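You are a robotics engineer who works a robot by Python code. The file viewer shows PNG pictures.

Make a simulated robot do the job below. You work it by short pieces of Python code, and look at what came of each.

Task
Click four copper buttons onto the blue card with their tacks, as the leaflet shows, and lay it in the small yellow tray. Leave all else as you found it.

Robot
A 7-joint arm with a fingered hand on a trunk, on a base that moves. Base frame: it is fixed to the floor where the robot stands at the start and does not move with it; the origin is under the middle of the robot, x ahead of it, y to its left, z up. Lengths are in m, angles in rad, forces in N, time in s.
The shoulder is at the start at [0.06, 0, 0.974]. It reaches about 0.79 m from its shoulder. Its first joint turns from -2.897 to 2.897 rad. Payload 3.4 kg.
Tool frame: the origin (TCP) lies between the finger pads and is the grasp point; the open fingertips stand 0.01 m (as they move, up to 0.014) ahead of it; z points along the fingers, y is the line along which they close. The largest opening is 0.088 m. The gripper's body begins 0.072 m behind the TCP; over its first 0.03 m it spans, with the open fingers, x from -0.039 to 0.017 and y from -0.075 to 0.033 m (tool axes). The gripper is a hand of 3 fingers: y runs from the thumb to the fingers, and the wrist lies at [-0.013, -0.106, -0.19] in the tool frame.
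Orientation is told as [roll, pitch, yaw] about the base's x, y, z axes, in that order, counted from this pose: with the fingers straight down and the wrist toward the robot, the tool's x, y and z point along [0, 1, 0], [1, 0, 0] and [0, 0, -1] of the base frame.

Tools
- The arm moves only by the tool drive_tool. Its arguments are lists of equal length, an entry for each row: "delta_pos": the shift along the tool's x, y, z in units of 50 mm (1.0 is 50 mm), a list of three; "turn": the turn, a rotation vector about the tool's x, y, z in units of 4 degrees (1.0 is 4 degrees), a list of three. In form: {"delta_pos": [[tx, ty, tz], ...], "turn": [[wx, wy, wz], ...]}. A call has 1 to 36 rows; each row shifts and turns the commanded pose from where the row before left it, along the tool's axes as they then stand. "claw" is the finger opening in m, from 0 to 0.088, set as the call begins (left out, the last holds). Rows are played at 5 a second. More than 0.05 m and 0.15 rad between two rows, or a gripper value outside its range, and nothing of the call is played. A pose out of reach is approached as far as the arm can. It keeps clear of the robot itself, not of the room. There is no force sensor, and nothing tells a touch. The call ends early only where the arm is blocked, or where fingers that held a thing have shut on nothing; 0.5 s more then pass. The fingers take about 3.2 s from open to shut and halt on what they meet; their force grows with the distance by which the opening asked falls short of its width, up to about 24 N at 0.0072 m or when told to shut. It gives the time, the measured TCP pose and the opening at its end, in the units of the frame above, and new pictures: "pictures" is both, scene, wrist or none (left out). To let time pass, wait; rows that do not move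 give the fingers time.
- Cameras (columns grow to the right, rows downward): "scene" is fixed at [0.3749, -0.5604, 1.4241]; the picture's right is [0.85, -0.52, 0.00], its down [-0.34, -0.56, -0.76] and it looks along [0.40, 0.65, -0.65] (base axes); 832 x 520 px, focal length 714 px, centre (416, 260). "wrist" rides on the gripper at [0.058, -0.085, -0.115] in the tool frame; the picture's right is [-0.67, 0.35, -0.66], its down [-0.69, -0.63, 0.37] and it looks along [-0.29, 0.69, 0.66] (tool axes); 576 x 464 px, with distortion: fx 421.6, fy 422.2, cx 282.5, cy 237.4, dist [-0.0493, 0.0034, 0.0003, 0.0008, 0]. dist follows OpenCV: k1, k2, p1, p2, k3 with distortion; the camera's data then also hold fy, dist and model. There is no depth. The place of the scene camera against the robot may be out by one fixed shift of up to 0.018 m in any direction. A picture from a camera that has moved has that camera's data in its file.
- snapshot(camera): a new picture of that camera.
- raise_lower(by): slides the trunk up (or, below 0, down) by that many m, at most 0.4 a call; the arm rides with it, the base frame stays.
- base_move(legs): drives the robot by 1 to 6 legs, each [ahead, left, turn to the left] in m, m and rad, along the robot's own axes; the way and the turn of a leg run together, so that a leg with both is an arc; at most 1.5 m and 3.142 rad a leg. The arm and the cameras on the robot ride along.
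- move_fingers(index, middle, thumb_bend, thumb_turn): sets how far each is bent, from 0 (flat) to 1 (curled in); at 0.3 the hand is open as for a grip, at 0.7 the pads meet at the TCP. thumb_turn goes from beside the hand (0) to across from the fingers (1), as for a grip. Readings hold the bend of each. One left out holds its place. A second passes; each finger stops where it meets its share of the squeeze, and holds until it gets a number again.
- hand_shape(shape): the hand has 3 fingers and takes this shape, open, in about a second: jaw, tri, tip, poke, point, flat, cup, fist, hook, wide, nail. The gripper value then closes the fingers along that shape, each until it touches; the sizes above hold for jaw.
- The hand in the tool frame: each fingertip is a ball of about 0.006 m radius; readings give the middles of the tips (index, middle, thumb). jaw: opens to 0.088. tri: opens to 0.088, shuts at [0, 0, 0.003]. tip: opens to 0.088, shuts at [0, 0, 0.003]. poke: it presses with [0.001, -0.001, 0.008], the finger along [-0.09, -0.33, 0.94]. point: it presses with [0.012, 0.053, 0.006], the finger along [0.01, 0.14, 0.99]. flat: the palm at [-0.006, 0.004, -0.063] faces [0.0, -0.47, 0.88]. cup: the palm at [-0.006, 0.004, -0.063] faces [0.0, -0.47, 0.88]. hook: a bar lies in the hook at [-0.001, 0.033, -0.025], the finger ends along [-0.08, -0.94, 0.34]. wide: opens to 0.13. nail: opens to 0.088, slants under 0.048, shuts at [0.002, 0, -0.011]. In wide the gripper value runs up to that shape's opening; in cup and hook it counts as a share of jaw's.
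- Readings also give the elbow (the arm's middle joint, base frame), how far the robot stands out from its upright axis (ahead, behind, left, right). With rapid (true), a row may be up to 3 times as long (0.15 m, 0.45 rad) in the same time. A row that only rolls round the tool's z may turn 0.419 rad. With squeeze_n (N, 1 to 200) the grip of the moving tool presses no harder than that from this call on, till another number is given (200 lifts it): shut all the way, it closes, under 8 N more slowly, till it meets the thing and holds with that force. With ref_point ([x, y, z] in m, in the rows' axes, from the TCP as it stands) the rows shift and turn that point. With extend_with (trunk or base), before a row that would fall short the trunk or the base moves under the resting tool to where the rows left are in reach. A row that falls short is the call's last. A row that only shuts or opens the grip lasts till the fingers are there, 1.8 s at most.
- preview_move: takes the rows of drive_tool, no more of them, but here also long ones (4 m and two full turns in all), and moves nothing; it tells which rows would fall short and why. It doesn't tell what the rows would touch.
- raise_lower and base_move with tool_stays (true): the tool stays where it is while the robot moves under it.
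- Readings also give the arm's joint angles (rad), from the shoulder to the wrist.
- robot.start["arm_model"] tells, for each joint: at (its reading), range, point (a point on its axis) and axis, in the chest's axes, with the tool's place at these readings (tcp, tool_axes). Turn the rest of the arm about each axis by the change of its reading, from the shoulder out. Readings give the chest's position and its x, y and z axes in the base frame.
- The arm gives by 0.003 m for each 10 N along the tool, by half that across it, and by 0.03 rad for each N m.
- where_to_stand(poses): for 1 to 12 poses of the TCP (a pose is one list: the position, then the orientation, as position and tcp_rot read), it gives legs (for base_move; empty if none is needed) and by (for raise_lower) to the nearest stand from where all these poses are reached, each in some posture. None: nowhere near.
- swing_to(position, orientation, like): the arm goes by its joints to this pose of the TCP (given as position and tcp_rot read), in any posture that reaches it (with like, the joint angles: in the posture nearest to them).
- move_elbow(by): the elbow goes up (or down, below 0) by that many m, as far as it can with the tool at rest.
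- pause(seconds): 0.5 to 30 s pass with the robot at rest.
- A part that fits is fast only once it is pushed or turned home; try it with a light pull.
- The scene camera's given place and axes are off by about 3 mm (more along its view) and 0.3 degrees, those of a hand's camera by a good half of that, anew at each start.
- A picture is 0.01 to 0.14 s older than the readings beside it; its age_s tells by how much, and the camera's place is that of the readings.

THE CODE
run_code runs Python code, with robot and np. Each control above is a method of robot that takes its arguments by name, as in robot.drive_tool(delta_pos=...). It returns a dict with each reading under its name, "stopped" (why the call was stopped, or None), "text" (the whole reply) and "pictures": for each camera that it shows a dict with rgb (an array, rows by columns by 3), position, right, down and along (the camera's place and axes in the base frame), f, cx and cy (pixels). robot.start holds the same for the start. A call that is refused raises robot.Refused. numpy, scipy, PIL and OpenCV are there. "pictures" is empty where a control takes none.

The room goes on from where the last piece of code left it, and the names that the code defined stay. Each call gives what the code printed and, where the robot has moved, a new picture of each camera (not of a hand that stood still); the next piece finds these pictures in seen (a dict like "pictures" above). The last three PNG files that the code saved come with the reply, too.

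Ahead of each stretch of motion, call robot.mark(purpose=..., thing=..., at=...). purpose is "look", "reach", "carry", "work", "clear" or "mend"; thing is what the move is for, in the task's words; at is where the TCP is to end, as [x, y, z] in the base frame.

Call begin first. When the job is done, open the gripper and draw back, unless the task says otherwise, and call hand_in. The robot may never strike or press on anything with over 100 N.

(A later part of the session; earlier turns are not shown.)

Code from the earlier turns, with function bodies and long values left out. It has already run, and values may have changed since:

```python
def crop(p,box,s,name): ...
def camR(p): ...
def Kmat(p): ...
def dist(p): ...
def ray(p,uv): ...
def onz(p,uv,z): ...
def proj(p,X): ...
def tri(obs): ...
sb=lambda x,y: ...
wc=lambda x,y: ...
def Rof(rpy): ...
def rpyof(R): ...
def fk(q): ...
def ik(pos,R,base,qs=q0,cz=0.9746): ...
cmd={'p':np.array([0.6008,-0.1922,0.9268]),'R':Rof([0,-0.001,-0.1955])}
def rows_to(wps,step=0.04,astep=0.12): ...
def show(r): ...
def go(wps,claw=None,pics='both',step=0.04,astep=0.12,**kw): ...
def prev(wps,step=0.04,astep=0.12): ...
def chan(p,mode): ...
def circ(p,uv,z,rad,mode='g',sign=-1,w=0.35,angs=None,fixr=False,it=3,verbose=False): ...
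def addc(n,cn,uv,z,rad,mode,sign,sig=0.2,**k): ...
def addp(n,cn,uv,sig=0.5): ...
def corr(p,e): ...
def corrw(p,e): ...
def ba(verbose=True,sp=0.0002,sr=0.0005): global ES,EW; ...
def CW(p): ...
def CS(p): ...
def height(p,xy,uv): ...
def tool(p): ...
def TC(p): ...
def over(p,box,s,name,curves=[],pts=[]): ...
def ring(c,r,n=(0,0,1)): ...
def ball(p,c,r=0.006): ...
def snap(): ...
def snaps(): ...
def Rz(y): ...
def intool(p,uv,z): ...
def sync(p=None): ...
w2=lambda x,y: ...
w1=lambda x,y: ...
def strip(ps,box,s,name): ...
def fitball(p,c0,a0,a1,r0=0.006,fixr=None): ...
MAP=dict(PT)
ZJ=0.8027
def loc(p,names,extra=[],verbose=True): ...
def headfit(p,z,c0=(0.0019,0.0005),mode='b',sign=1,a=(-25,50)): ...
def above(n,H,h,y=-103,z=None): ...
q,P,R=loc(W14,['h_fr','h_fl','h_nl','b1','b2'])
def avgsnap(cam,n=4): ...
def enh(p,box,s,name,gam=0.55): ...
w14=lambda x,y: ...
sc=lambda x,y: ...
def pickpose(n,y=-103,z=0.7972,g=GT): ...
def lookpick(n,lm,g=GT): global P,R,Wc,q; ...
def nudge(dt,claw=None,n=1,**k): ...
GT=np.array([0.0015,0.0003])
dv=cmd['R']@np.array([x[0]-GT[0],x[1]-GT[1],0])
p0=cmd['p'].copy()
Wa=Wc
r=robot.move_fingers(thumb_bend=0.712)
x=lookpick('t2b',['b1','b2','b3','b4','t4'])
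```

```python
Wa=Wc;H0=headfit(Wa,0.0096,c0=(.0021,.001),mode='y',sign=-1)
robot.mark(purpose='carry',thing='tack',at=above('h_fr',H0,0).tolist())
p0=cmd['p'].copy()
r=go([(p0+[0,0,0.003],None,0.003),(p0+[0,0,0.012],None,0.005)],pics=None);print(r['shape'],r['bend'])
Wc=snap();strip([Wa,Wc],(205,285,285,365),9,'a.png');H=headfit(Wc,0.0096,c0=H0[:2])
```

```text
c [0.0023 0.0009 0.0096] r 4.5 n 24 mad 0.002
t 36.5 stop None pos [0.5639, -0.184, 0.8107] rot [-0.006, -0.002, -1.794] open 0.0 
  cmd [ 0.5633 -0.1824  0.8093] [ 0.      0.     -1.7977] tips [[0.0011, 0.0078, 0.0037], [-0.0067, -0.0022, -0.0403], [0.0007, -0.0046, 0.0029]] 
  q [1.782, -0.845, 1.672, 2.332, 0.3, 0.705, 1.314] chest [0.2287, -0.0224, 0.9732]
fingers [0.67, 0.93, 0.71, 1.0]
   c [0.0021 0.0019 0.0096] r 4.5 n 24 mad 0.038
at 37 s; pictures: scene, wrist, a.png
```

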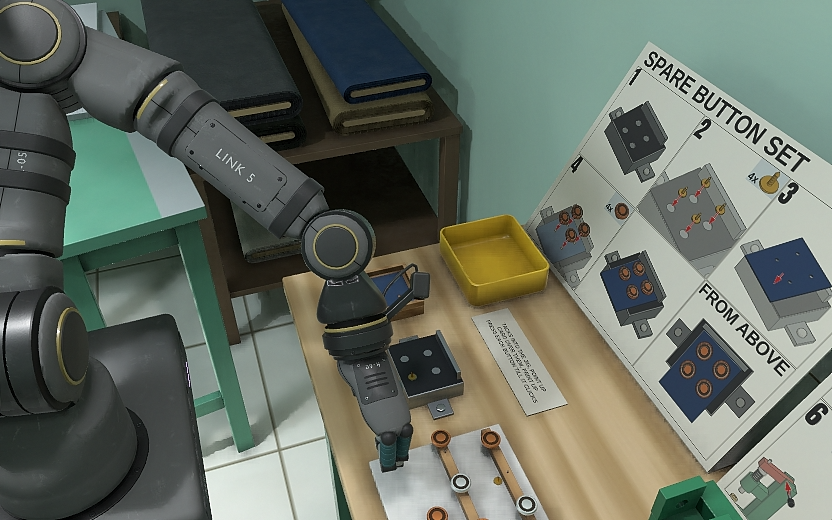

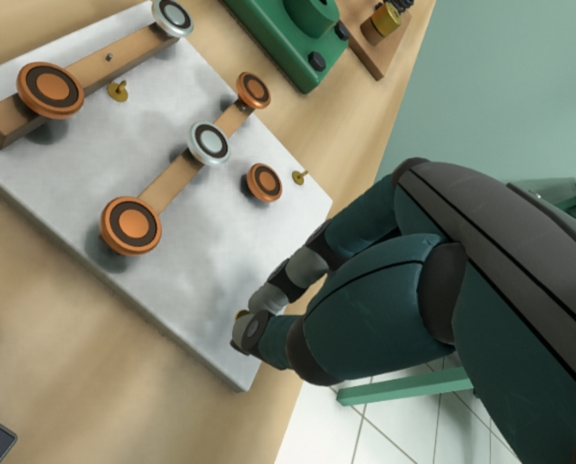

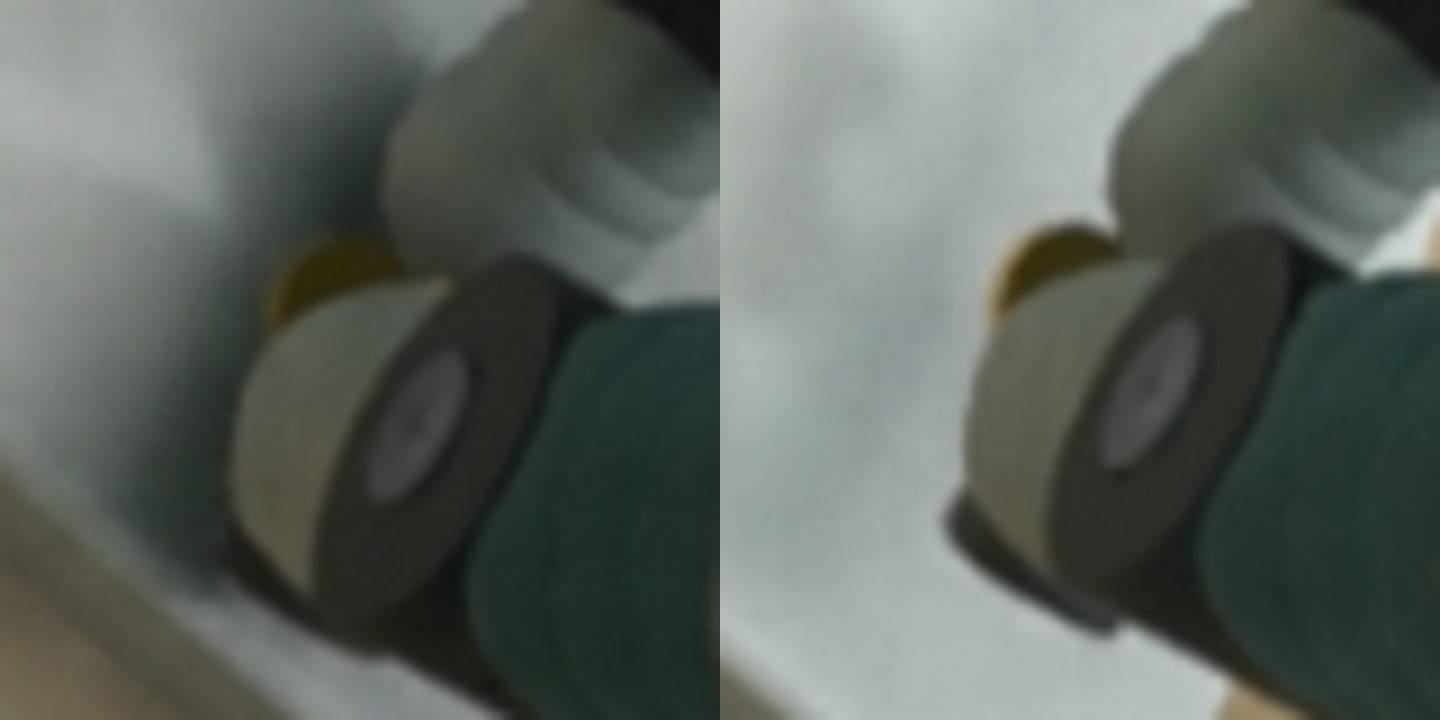

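```python
tgt=above('h_fr',H,0.0035)
r=go([(cmd['p']+[0.008,0.005,0.018],None,0.01),(tgt+[-0.004,-0.004,0.014],None,0.025),(tgt+[0,0,0.005],None,0.01),(tgt,None,0.003),(tgt,None)],pics=None)
def lookplace(n,lm):
    global q,P,R,Wc,H
    Wc=avgsnap('wrist',2);q,P,R=loc(Wc,lm);x=R.T@(MAP[n]-P);print('seat in tool',x)
    H=headfit(Wc,H[2],c0=H[:2],mode='y',sign=-1);print('seat-head',((x-H)*1e3).round(2))
    t=TC(Wc);t['rgb']=(255*(Wc['rgb']/255.)**.6).astype(np.uint8)
    over(t,(210,285,285,360),12,'a.png',[ring(x,.0048),ring(H,.0045)],[]);return x
x=lookplace('h_fr',['h_fl','h_nl','b1','b2'])
```

```text
t 39.3 stop None pos [0.6621, -0.1102, 0.816] rot [-0.006, -0.004, -1.794] open 0.0 
  cmd [ 0.6627 -0.1078  0.8164] [ 0.      0.     -1.7977] tips [[0.0011, 0.0078, 0.0037], [-0.0067, -0.0022, -0.0403], [0.0007, -0.0046, 0.0029]] 
  q [1.862, -0.979, 1.833, 1.906, 0.342, 1.016, 1.496] chest [0.2299, -0.0212, 0.9733]
loc [ 0.6626 -0.1079  0.8174] [-0.005  -0.001  -1.7938] res [0.13 0.09 3.26 0.28] minus cmd [-0.07 -0.08  0.96]
seat in tool [0.0023 0.0018 0.0146]
   c [0.0022 0.0021 0.0096] r 4.5 n 24 mad 0.045
seat-head [ 0.04 -0.32  4.98]
at 39 s; pictures: scene, wrist, a.png
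```

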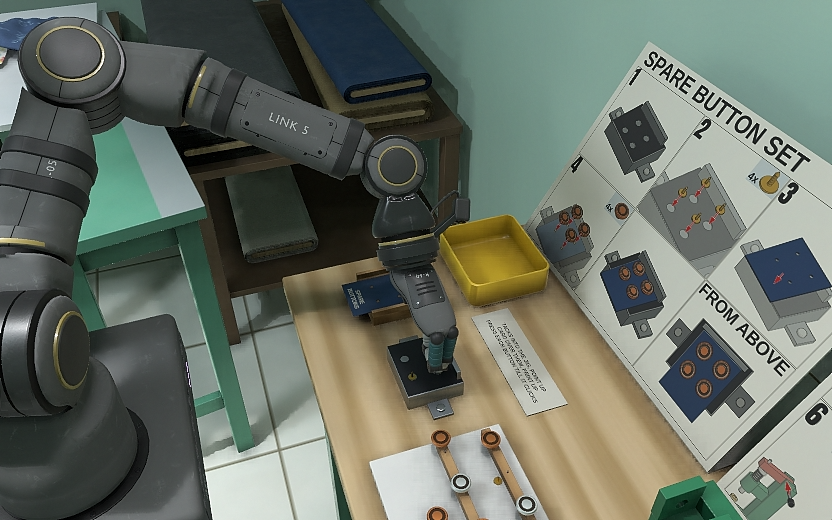

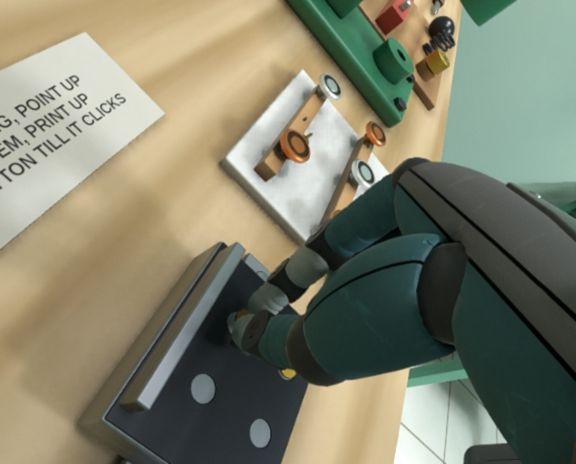

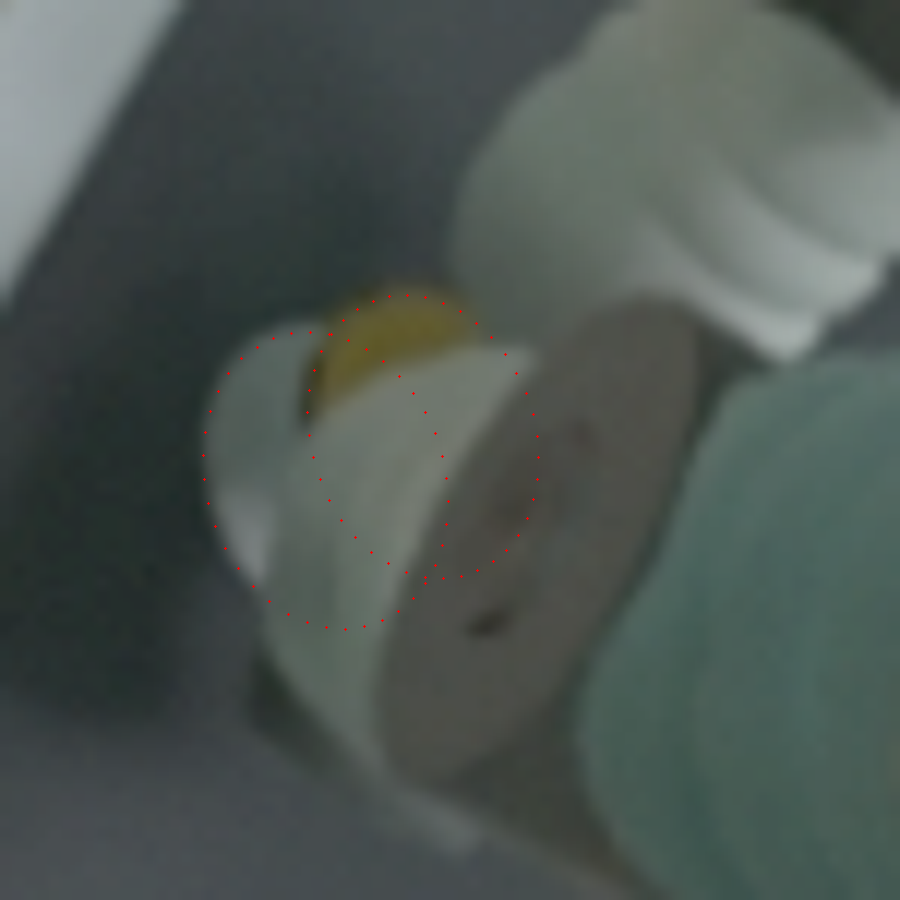

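```python
tg=cmd['p']+cmd['R']@np.array([0,-0.0003,0.0042])
r=go([(tg,None,0.0015)],pics=None)
x=lookplace('h_fr',['h_fl','h_nl','s2','b2'])
```

```text
t 40.4 stop None pos [0.6639, -0.1092, 0.8144] rot [-0.006, -0.004, -1.794] open 0.0 
  cmd [ 0.6628 -0.1075  0.8122] [ 0.      0.     -1.7977] tips [[0.0011, 0.0078, 0.0037], [-0.0067, -0.0022, -0.0403], [0.0007, -0.0046, 0.0029]] 
  q [1.868, -0.986, 1.841, 1.906, 0.349, 1.007, 1.497] chest [0.2299, -0.0212, 0.9733]
loc [ 0.6631 -0.1082  0.8131] [-0.0052 -0.0019 -1.7944] res [0.14 0.01 0.04 0.27] minus cmd [ 0.31 -0.67  0.88]
seat in tool [0.0017 0.0016 0.0103]
   c [0.0022 0.0021 0.0096] r 4.5 n 24 mad 0.047
seat-head [-0.43 -0.49  0.71]
at 41 s; pictures: scene, wrist, a.png
```

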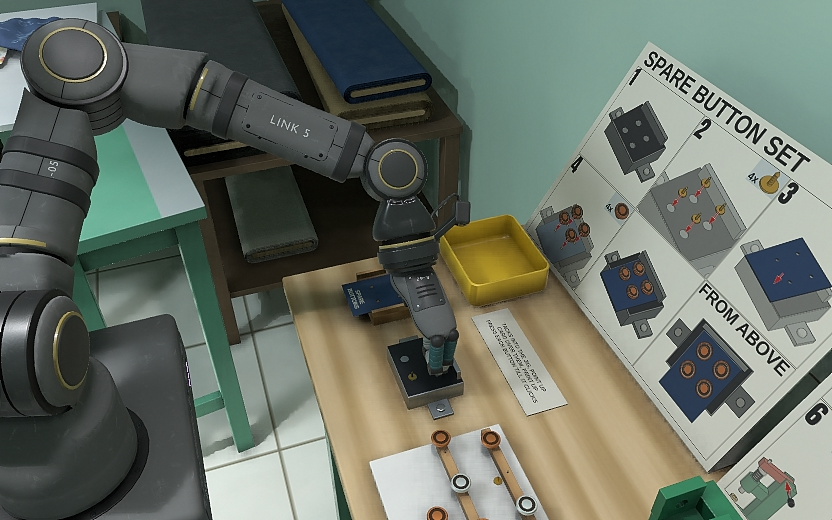

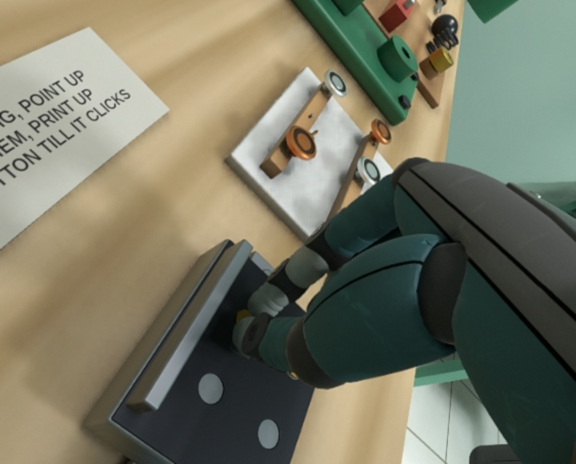

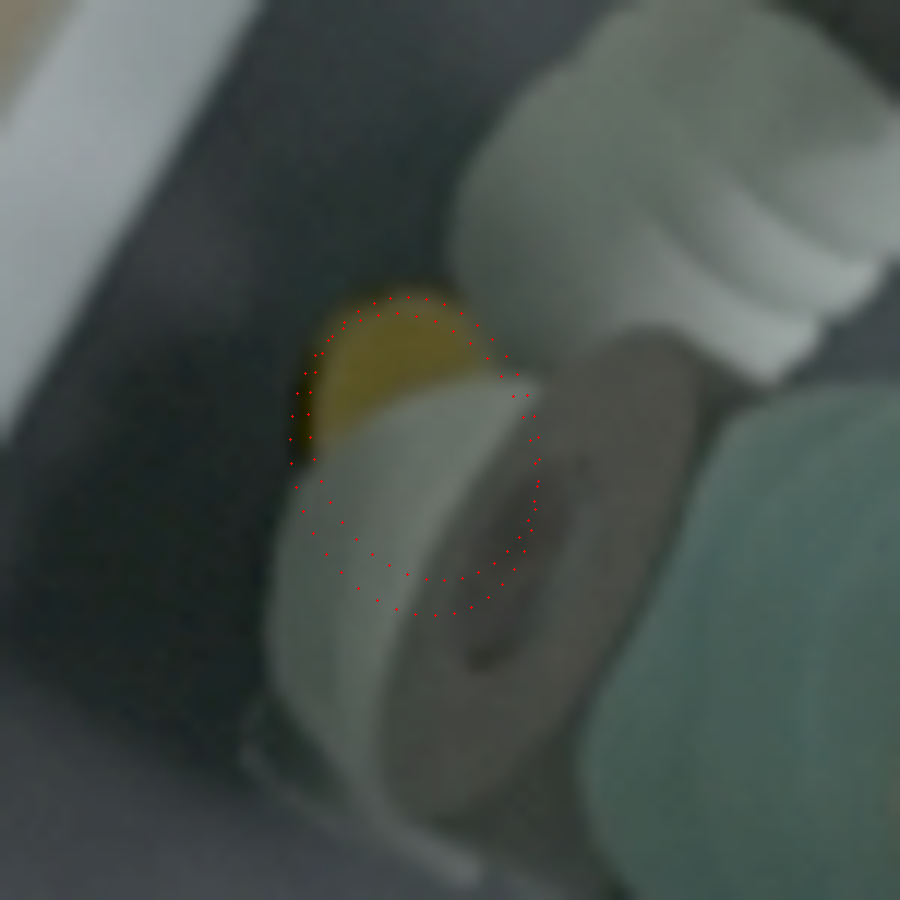

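```python
r=nudge([-0.00045,-0.0006,0])
x=lookplace('h_fr',['h_fl','h_nl','s2','b2'])
```

```text
t 41.5 stop None pos [0.6624, -0.1084, 0.8129] rot [-0.006, -0.004, -1.794] open 0.0 
  cmd [ 0.6625 -0.1068  0.8122] [ 0.      0.     -1.7977] tips [[0.0011, 0.0078, 0.0037], [-0.0067, -0.0022, -0.0403], [0.0004, -0.0047, 0.0024]] 
  q [1.864, -0.986, 1.84, 1.909, 0.349, 1.009, 1.497] chest [0.2299, -0.0212, 0.9733]
loc [ 0.6627 -0.1074  0.8131] [-0.0054 -0.0019 -1.7951] res [0.13 0.09 0.08 0.15] minus cmd [ 0.24 -0.65  0.89]
seat in tool [0.0023 0.0022 0.0103]
   c [0.0017 0.001  0.0096] r 4.5 n 24 mad 0.016
seat-head [0.52 1.22 0.72]
at 42 s; pictures: scene, wrist, a.png
```

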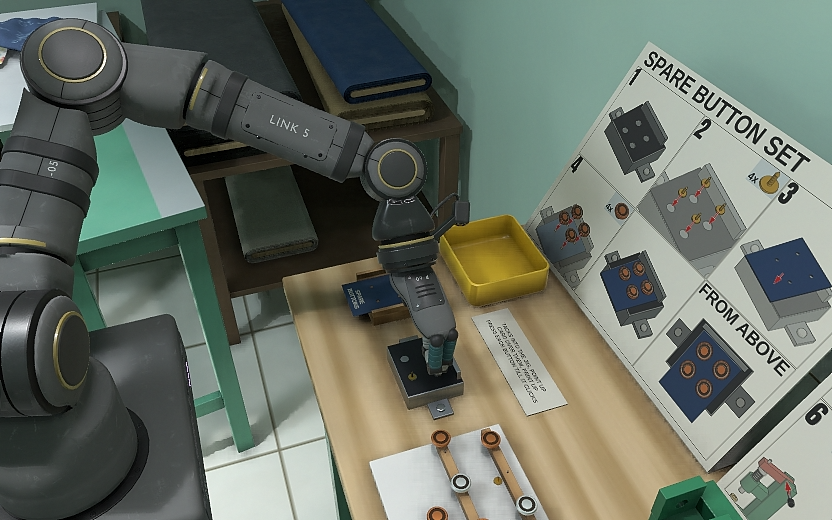

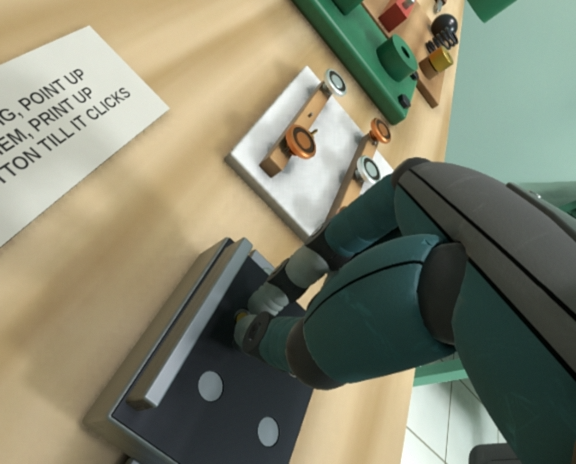

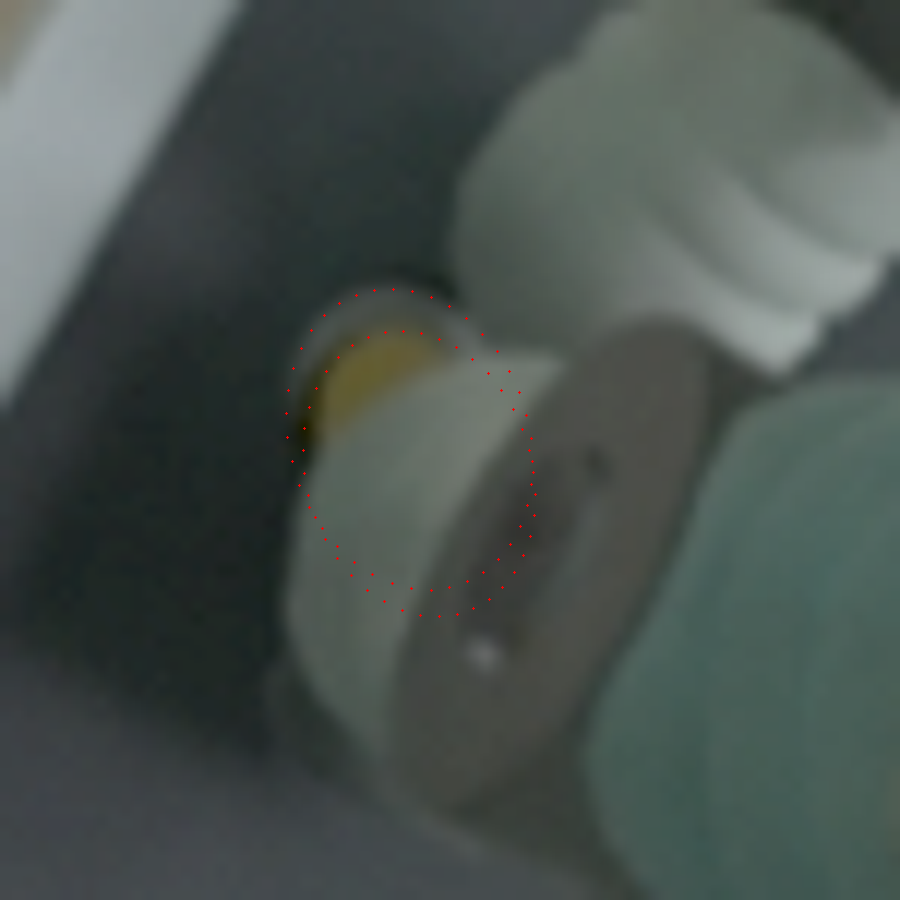

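```python
robot.mark(purpose='clear',thing='tack',at=(cmd['p']+[0,0,0.02]).tolist())
r=nudge([0,0,-0.0005],claw=0.012)
def tacklook(n,lm,name='a.png'):
    global q,P,R,Wc
    Wc=avgsnap('wrist',3);q,P,R=loc(Wc,lm);print('seat in tool',R.T@(MAP[n]-P))
    u,c,_=circ(q,proj(q,MAP[n]),ZJ+.001,.0044,'y',-1,fixr=True);print('head off (world)',((c-MAP[n])*1e3).round(2),'tool',(R.T@(c-MAP[n])*1e3).round(2))
    x0,y0=int(u[0])-20,int(u[1])-22;qq=dict(q);qq['rgb']=(255*(Wc['rgb']/255.)**.6).astype(np.uint8)
    over(qq,(x0,y0,x0+44,y0+44),20,name,[ring(MAP[n],.0048),ring(c,.0044),ring(c,.0011),ring(c+[0,0,.005],.0011)],[c+[0,0,.0075]]);return c
c=tacklook('h_fr',['h_fl','h_nl','s2','b2'])
```

```text
t 42.5 stop None pos [0.6623, -0.1083, 0.8134] rot [-0.006, -0.004, -1.794] open 0.0114 
  cmd [ 0.6625 -0.1068  0.8127] [ 0.      0.     -1.7977] tips [[-0.0005, 0.013, 0.0036], [-0.0067, -0.0022, -0.0403], [0.0, -0.013, 0.0026]] 
  q [1.864, -0.984, 1.84, 1.909, 0.349, 1.009, 1.497] chest [0.2298, -0.0211, 0.9733]
loc [ 0.6623 -0.1074  0.8135] [-0.0055 -0.002  -1.7948] res [0.13 0.11 0.12 0.12] minus cmd [-0.18 -0.57  0.83]
seat in tool [0.0027 0.0022 0.0108]
head off (world) [0.09 1.63 0.94] tool [-0.28 -1.61 -0.94]
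at 43 s; pictures: scene, wrist, a.png
```

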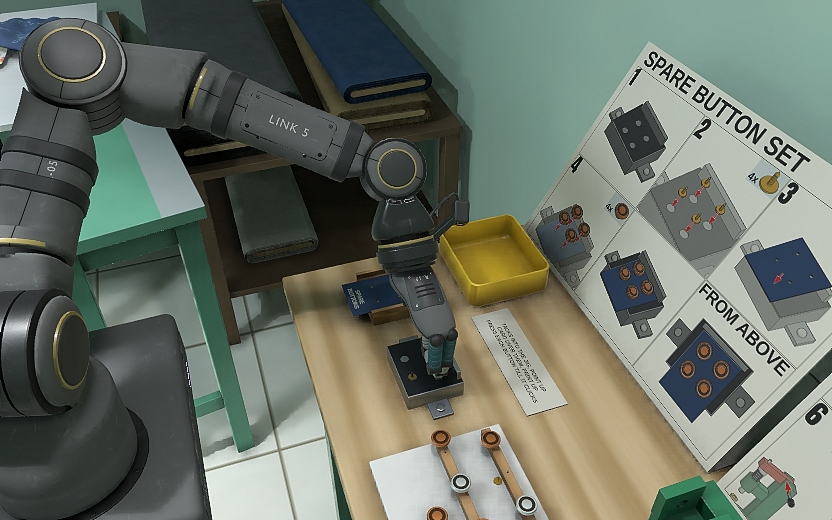

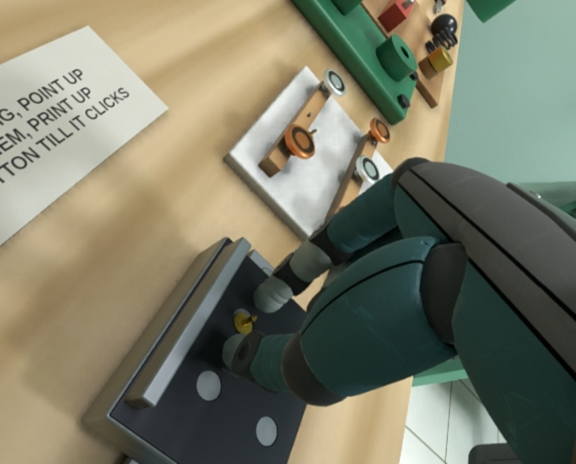

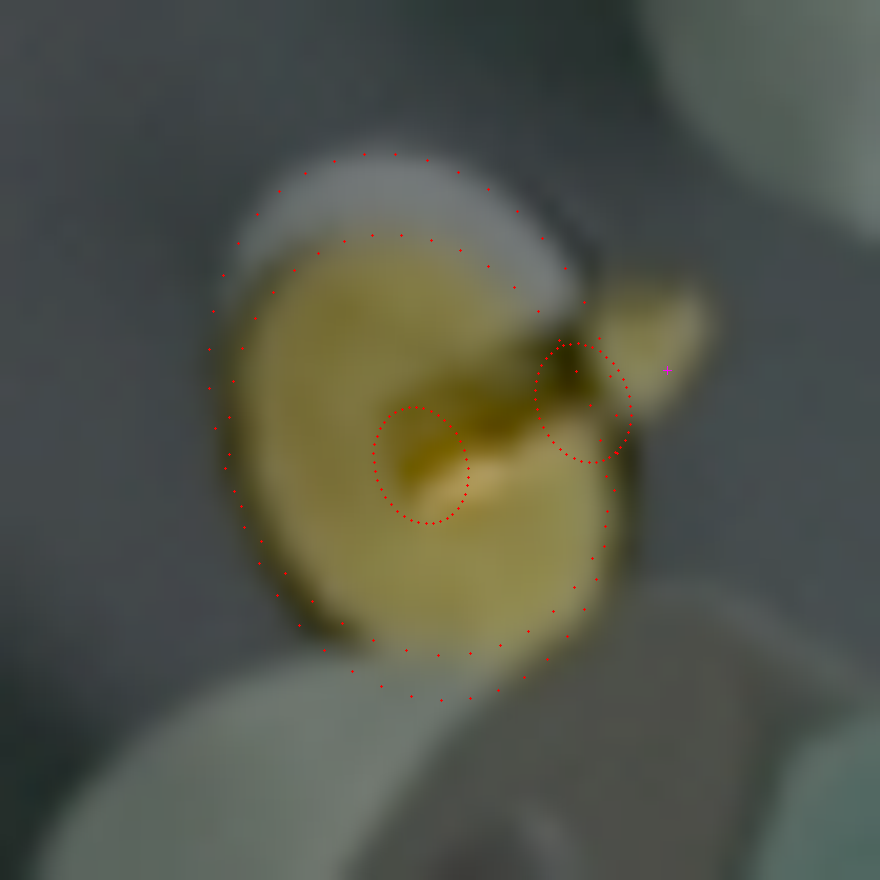

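```python
robot.mark(purpose='work',thing='tack',at=cmd['p'].tolist())
r=nudge([0.0011,0.0021,0.0003])
Wc=snap();q,P,R=loc(Wc,['h_fl','h_nl','s2','b2']);x=R.T@(MAP['h_fr']-P);print(x)
r=nudge([x[0]-.0015,x[1]-0.0,0],claw=0.0045);print(r['bend'])
x=lookplace('h_fr',['h_fl','h_nl','s2','b2'])
```

```text
t 43.3 stop None pos [0.6643, -0.1111, 0.8139] rot [-0.006, -0.002, -1.794] open 0.0116 
  cmd [ 0.6631 -0.1091  0.8124] [ 0.      0.     -1.7977] tips [[0.0004, 0.0122, 0.0049], [-0.0067, -0.0022, -0.0403], [0.0, -0.013, 0.0026]] 
  q [1.873, -0.986, 1.843, 1.902, 0.349, 1.009, 1.494] chest [0.2298, -0.0212, 0.9733]
skip s2 0.005605074024446123
loc [ 0.664  -0.1091  0.8135] [-0.0048 -0.0008 -1.7951] res [0.15 0.08 0.18] minus cmd [ 0.93 -0.04  1.12]
[0.0006 0.0009 0.0108]
t 44.1 stop None pos [0.6628, -0.1119, 0.813] rot [-0.006, -0.002, -1.794] open 0.011 
  cmd [ 0.662  -0.1097  0.8124] [ 0.      0.     -1.7977] tips [[0.0016, 0.0082, 0.0029], [-0.007, -0.0033, -0.0419], [-0.0006, -0.0098, 0.0016]] 
  q [1.871, -0.986, 1.841, 1.909, 0.349, 1.004, 1.492] chest [0.2298, -0.0212, 0.9733]
[0.69, 0.95, 0.65, 1.0]
skip s2 0.005990775355432005
loc [ 0.6627 -0.11    0.8127] [-0.0037 -0.0005 -1.7952] res [0.16 0.13 0.05] minus cmd [ 0.73 -0.25  0.29]
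seat in tool [ 0.0016 -0.0002  0.0099]
   c [ 0.0012 -0.0016  0.0096] r 4.5 n 24 mad 0.026
seat-head [0.48 1.39 0.32]
at 44 s; pictures: scene, wrist, a.png
```

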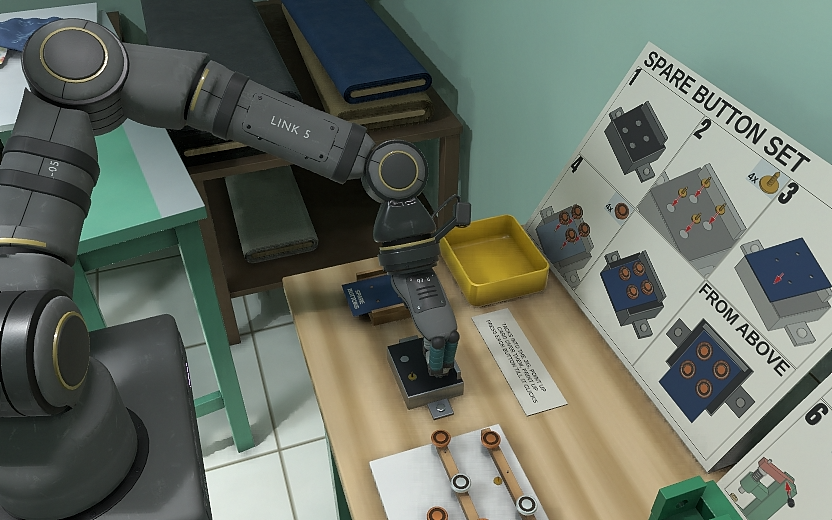

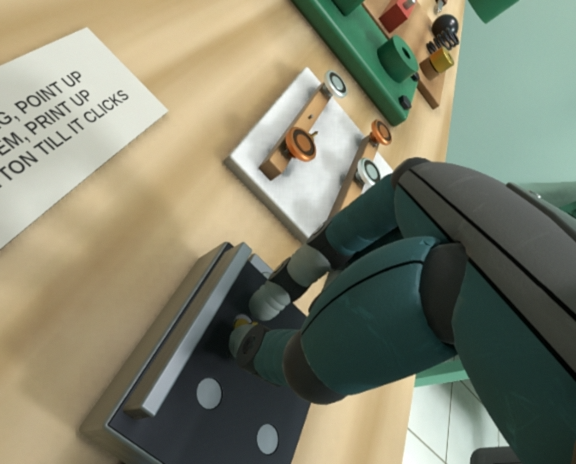

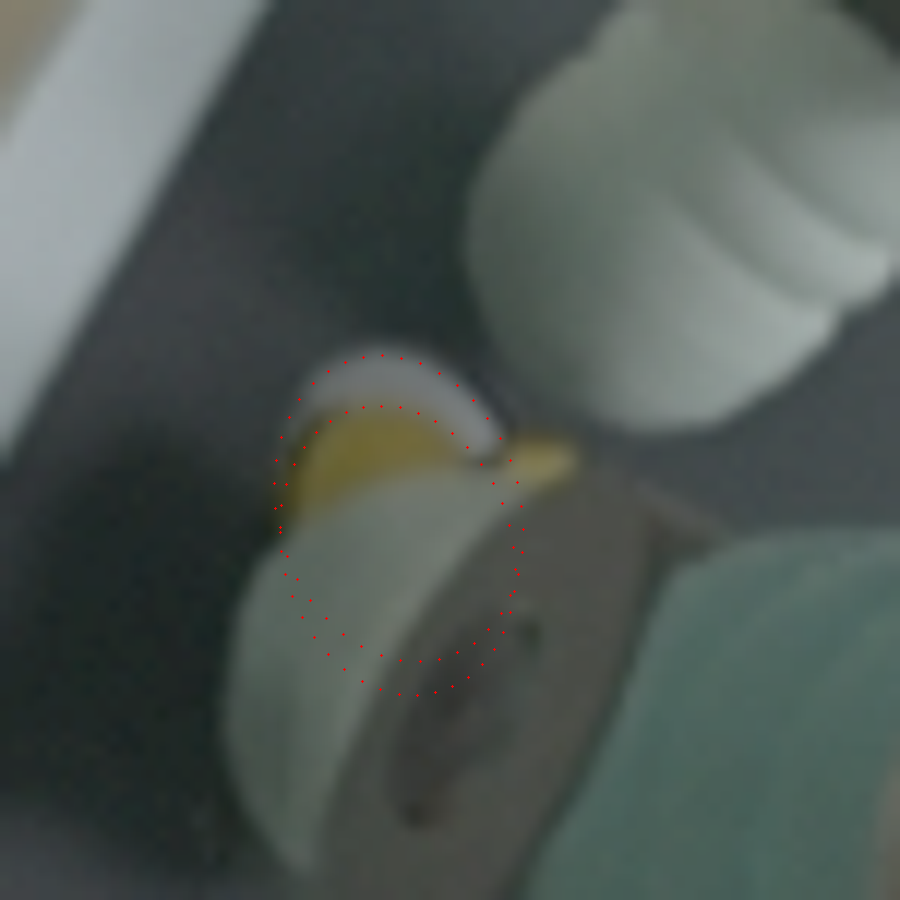

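```python
r=nudge([0.0004,0.0012,-0.0002]);print(r['bend'])
x=lookplace('h_fr',['h_fl','h_nl','b4','b2'])
```

```text
t 44.8 stop None pos [0.663, -0.113, 0.8129] rot [-0.006, -0.002, -1.794] open 0.01 
  cmd [ 0.6621 -0.111   0.8126] [ 0.      0.     -1.7977] tips [[0.0016, 0.0082, 0.0029], [-0.0069, -0.0033, -0.0431], [-0.0006, -0.0098, 0.0016]] 
  q [1.874, -0.984, 1.841, 1.911, 0.349, 1.0, 1.491] chest [0.2299, -0.0212, 0.9733]
[0.69, 0.95, 0.65, 1.0]
loc [ 0.6624 -0.1115  0.8126] [-0.0037 -0.0007 -1.7946] res [0.08 0.05 0.08 0.1 ] minus cmd [ 0.29 -0.49 -0.02]
seat in tool [ 0.0016 -0.0018  0.0098]
   c [ 0.0013 -0.0024  0.0096] r 4.5 n 24 mad 0.044
seat-head [0.27 0.66 0.21]
at 45 s; pictures: scene, wrist, a.png
```

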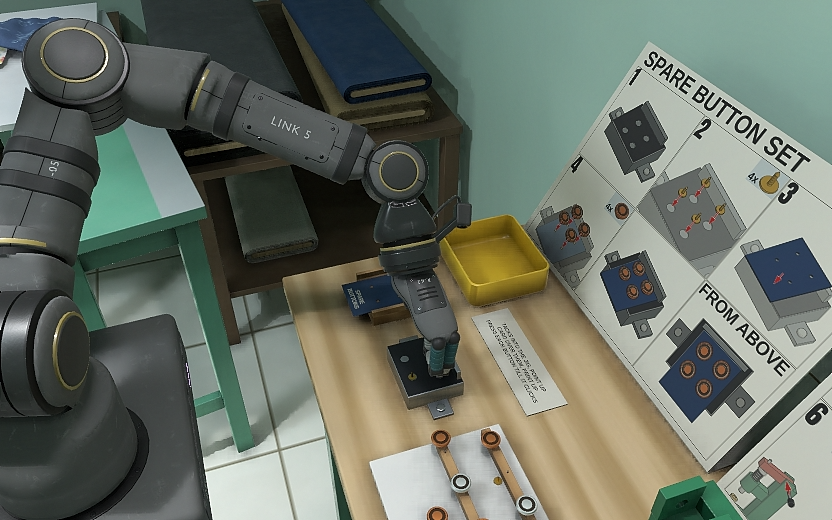

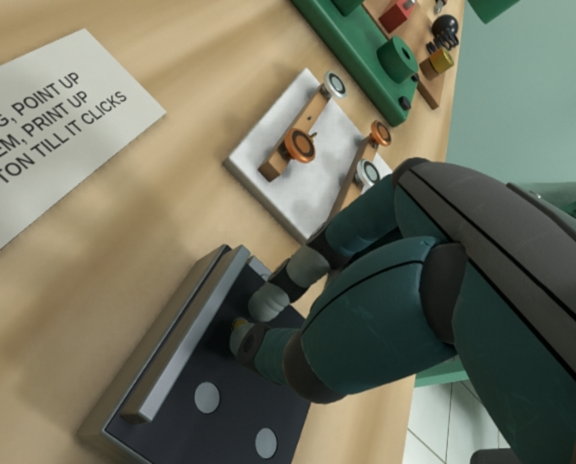

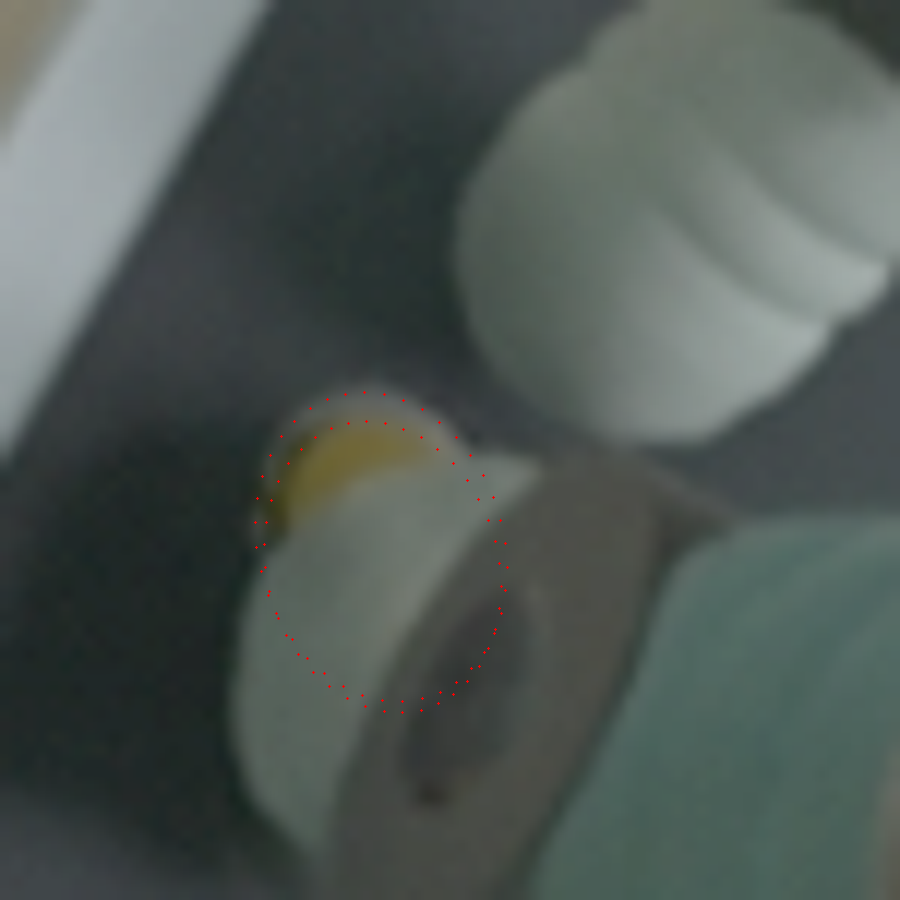

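```python
r=nudge([0,0,-0.0004],claw=0.016)
c=tacklook('h_fr',['h_fl','h_nl','b4','b2'])
```

```text
t 46.0 stop None pos [0.6633, -0.1132, 0.8134] rot [-0.006, -0.004, -1.794] open 0.015 
  cmd [ 0.6621 -0.111   0.813 ] [ 0.      0.     -1.7977] tips [[-0.0002, 0.014, 0.0026], [-0.0072, -0.0025, -0.0395], [-0.0005, -0.0139, 0.0033]] 
  q [1.873, -0.984, 1.84, 1.909, 0.349, 1.002, 1.491] chest [0.2299, -0.0212, 0.9733]
skip b4 0.004238257795905209
loc [ 0.6626 -0.1113  0.8134] [-0.0046 -0.0009 -1.7957] res [0.12 0.06 0.13] minus cmd [ 0.48 -0.27  0.39]
seat in tool [ 0.0015 -0.0015  0.0106]
head off (world) [-0.04  0.7   0.94] tool [-0.2  -0.67 -0.94]
at 46 s; pictures: scene, wrist, a.png
```

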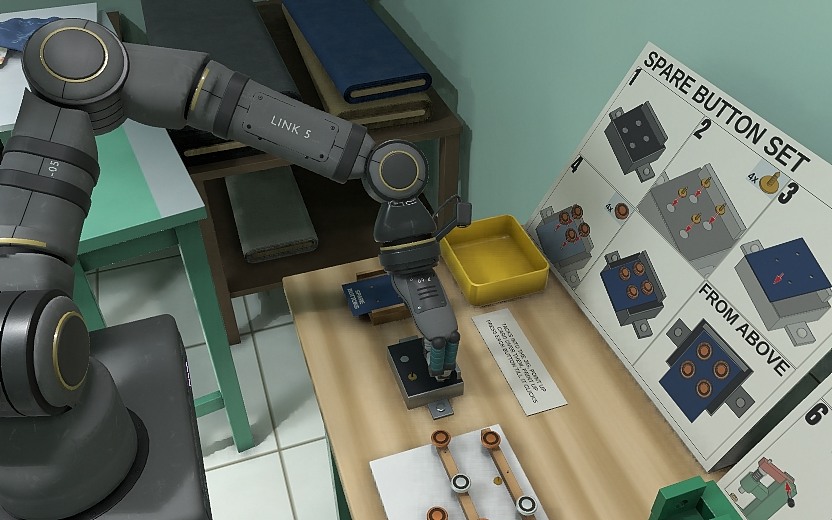

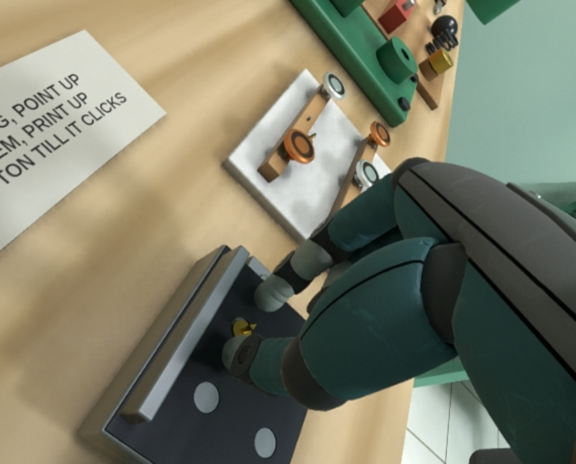

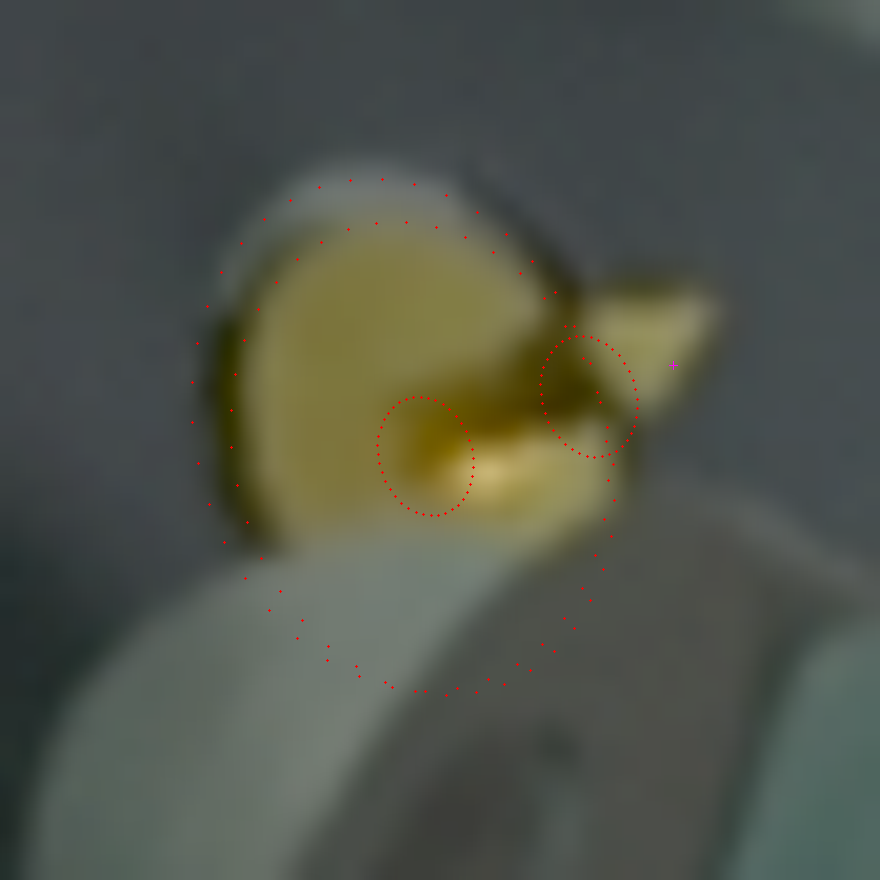

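```python
tg=cmd['p']+cmd['R']@np.array([0.0002,0.0042,0.0002])
r=go([(tg,None,0.0015)],pics=None)
c=tacklook('h_fr',['h_fl','h_nl','b4','b2'])
```

```text
t 47.0 stop None pos [0.6629, -0.1166, 0.8128] rot [-0.006, -0.002, -1.794] open 0.0156 
  cmd [ 0.6614 -0.1151  0.8128] [ 0.      0.     -1.7977] tips [[-0.0007, 0.0145, 0.0026], [-0.0072, -0.0025, -0.0395], [0.0005, -0.0138, 0.0018]] 
  q [1.883, -0.983, 1.84, 1.911, 0.349, 0.995, 1.482] chest [0.2299, -0.0212, 0.9733]
loc [ 0.6624 -0.1151  0.8134] [-0.0044 -0.001  -1.7955] res [0.1  0.09 0.12 0.12] minus cmd [1.01 0.01 0.56]
seat in tool [ 0.0008 -0.0053  0.0106]
head off (world) [0.11 0.81 0.94] tool [-0.08 -0.82 -0.94]
at 47 s; pictures: scene, wrist, a.png
```

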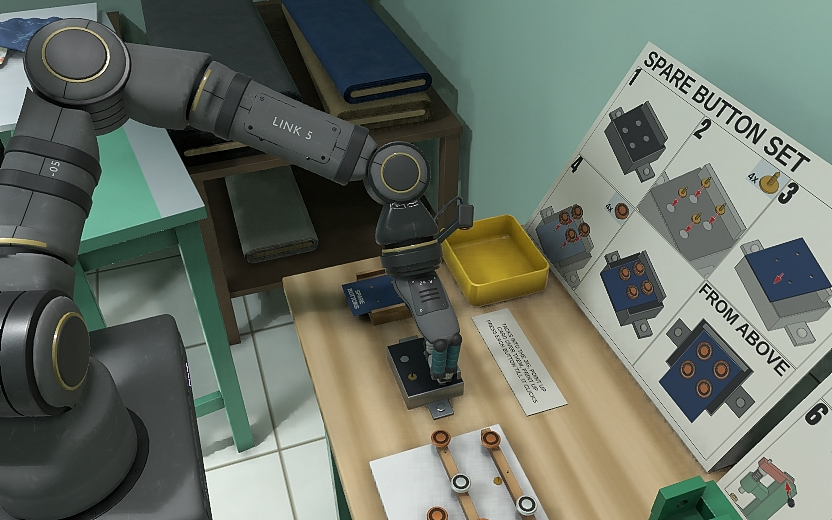

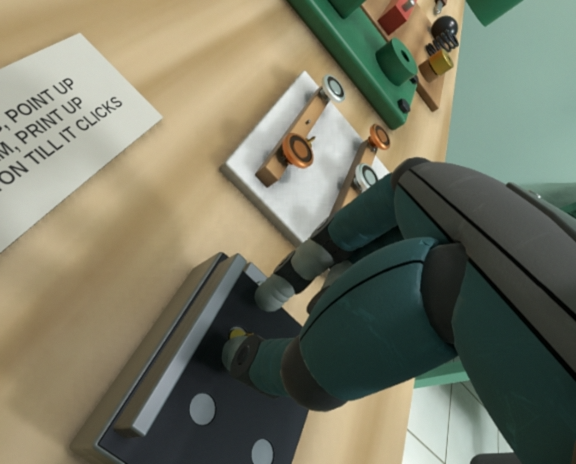

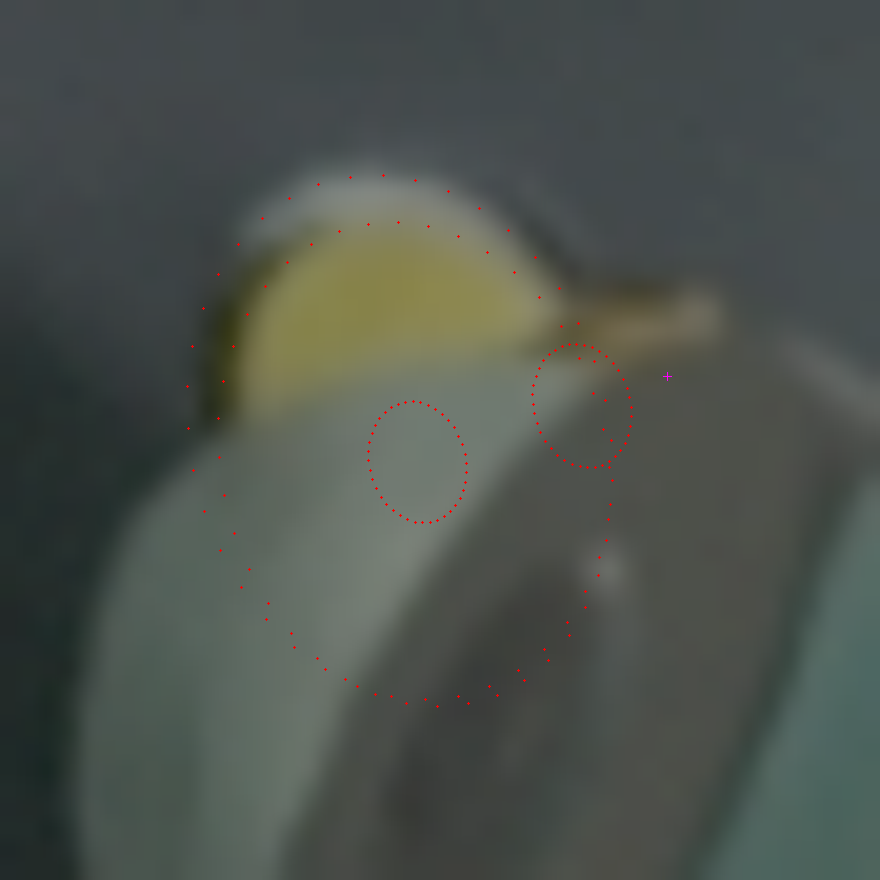

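```python
r=nudge([0,0.0012,0.0002])
c=tacklook('h_fr',['h_fl','h_nl','b4','b2'])
```

```text
t 47.5 stop None pos [0.6624, -0.1183, 0.8143] rot [-0.006, -0.002, -1.794] open 0.0162 
  cmd [ 0.6611 -0.1163  0.8126] [ 0.      0.     -1.7977] tips [[-0.0007, 0.0145, 0.0026], [-0.0072, -0.0025, -0.0395], [0.0005, -0.0138, 0.0018]] 
  q [1.885, -0.983, 1.84, 1.913, 0.349, 0.993, 1.478] chest [0.2299, -0.0212, 0.9733]
loc [ 0.6623 -0.1161  0.8133] [-0.0056 -0.0016 -1.7942] res [0.12 0.15 0.17 0.19] minus cmd [1.17 0.16 0.73]
seat in tool [ 0.0007 -0.0064  0.0106]
head off (world) [0.19 0.82 0.94] tool [-0.   -0.84 -0.94]
at 48 s; pictures: scene, wrist, a.png
```

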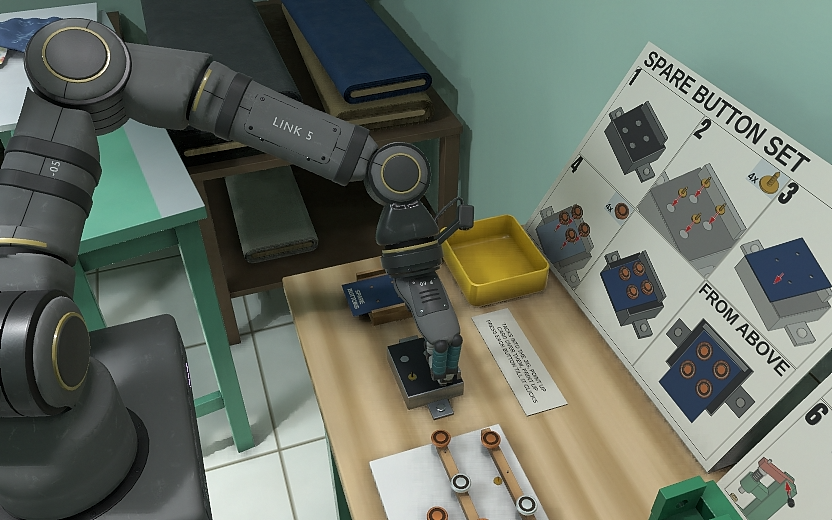

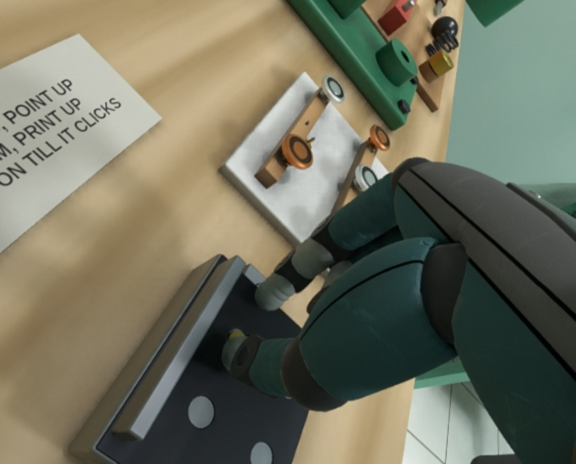

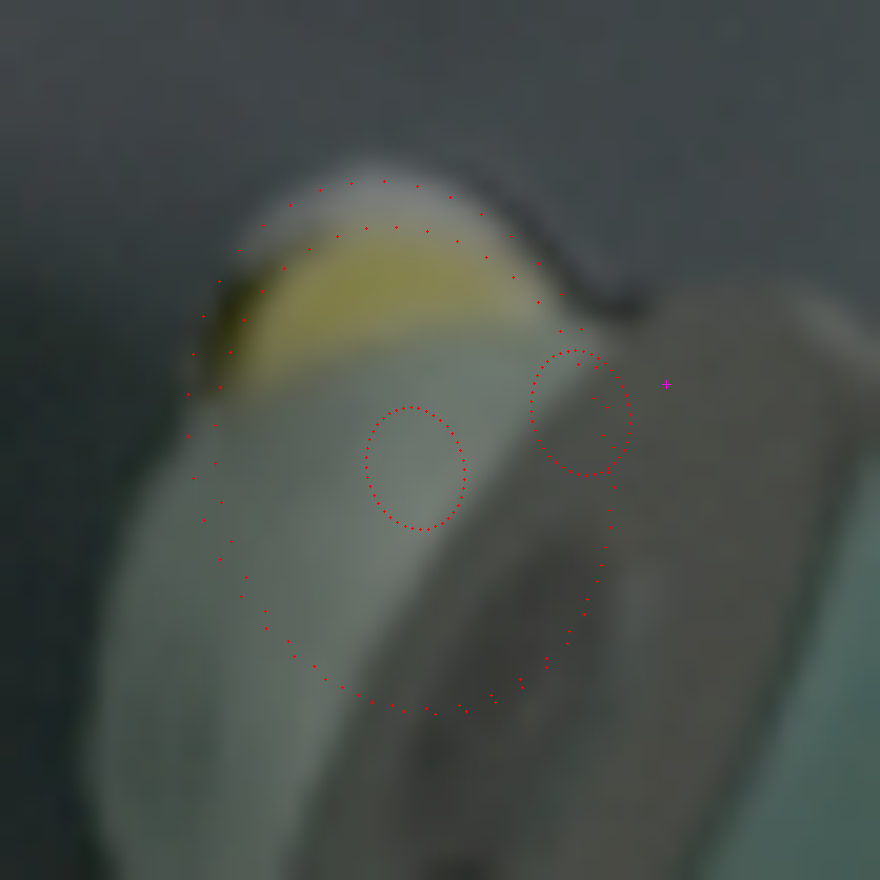

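```python
p0=cmd['p'].copy()
robot.mark(purpose='clear',thing='tack',at=[0.63,-0.125,0.84])
r=go([(p0+[0,0.002,0.002],None),(p0+[0,0.002,0.014],None,0.007),((0.625,-0.125,0.838),None,0.02)],pics=None)
c=tacklook('h_fr',['h_fl','h_nl','b4','b2'],'a.png');Wa=Wc;qa=q
c=tacklook('h_nr',['h_fl','h_nl','b4','b2'],'b.png')
B=avgsnap('scene',4);enh(B,(395,345,465,395),18,'c.png')
```

```text
t 49.0 stop None pos [0.6245, -0.1262, 0.8385] rot [-0.004, -0.002, -1.792] open 0.0163 
  cmd [ 0.625 -0.125  0.838] [ 0.      0.     -1.7977] tips [[-0.0007, 0.0145, 0.0026], [-0.0072, -0.0025, -0.0395], [0.0005, -0.0138, 0.0018]] 
  q [1.742, -0.899, 1.7, 2.075, 0.297, 0.969, 1.436] chest [0.2298, -0.0212, 0.9733]
skip b4 0.007761824097606769
skip b2 0.007323486186759324
loc [ 0.6248 -0.1252  0.8387] [-0.0012 -0.0015 -1.7935] res [0.17 0.22] minus cmd [-0.21 -0.21  0.66]
seat in tool [ 0.0353 -0.0235  0.0358]
head off (world) [-0.05  0.39  0.94] tool [-0.13 -0.36 -0.94]
skip b4 0.007099052161212365
skip b2 0.007314271215143935
loc [ 0.6248 -0.1252  0.8387] [-0.0012 -0.0015 -1.7935] res [0.18 0.22] minus cmd [-0.21 -0.21  0.67]
seat in tool [ 0.0071 -0.0233  0.0358]
head off (world) [-0.62 -0.61  0.92] tool [-0.47  0.73 -0.91]
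at 49 s; pictures: scene, wrist, a.png, b.png, c.png
```

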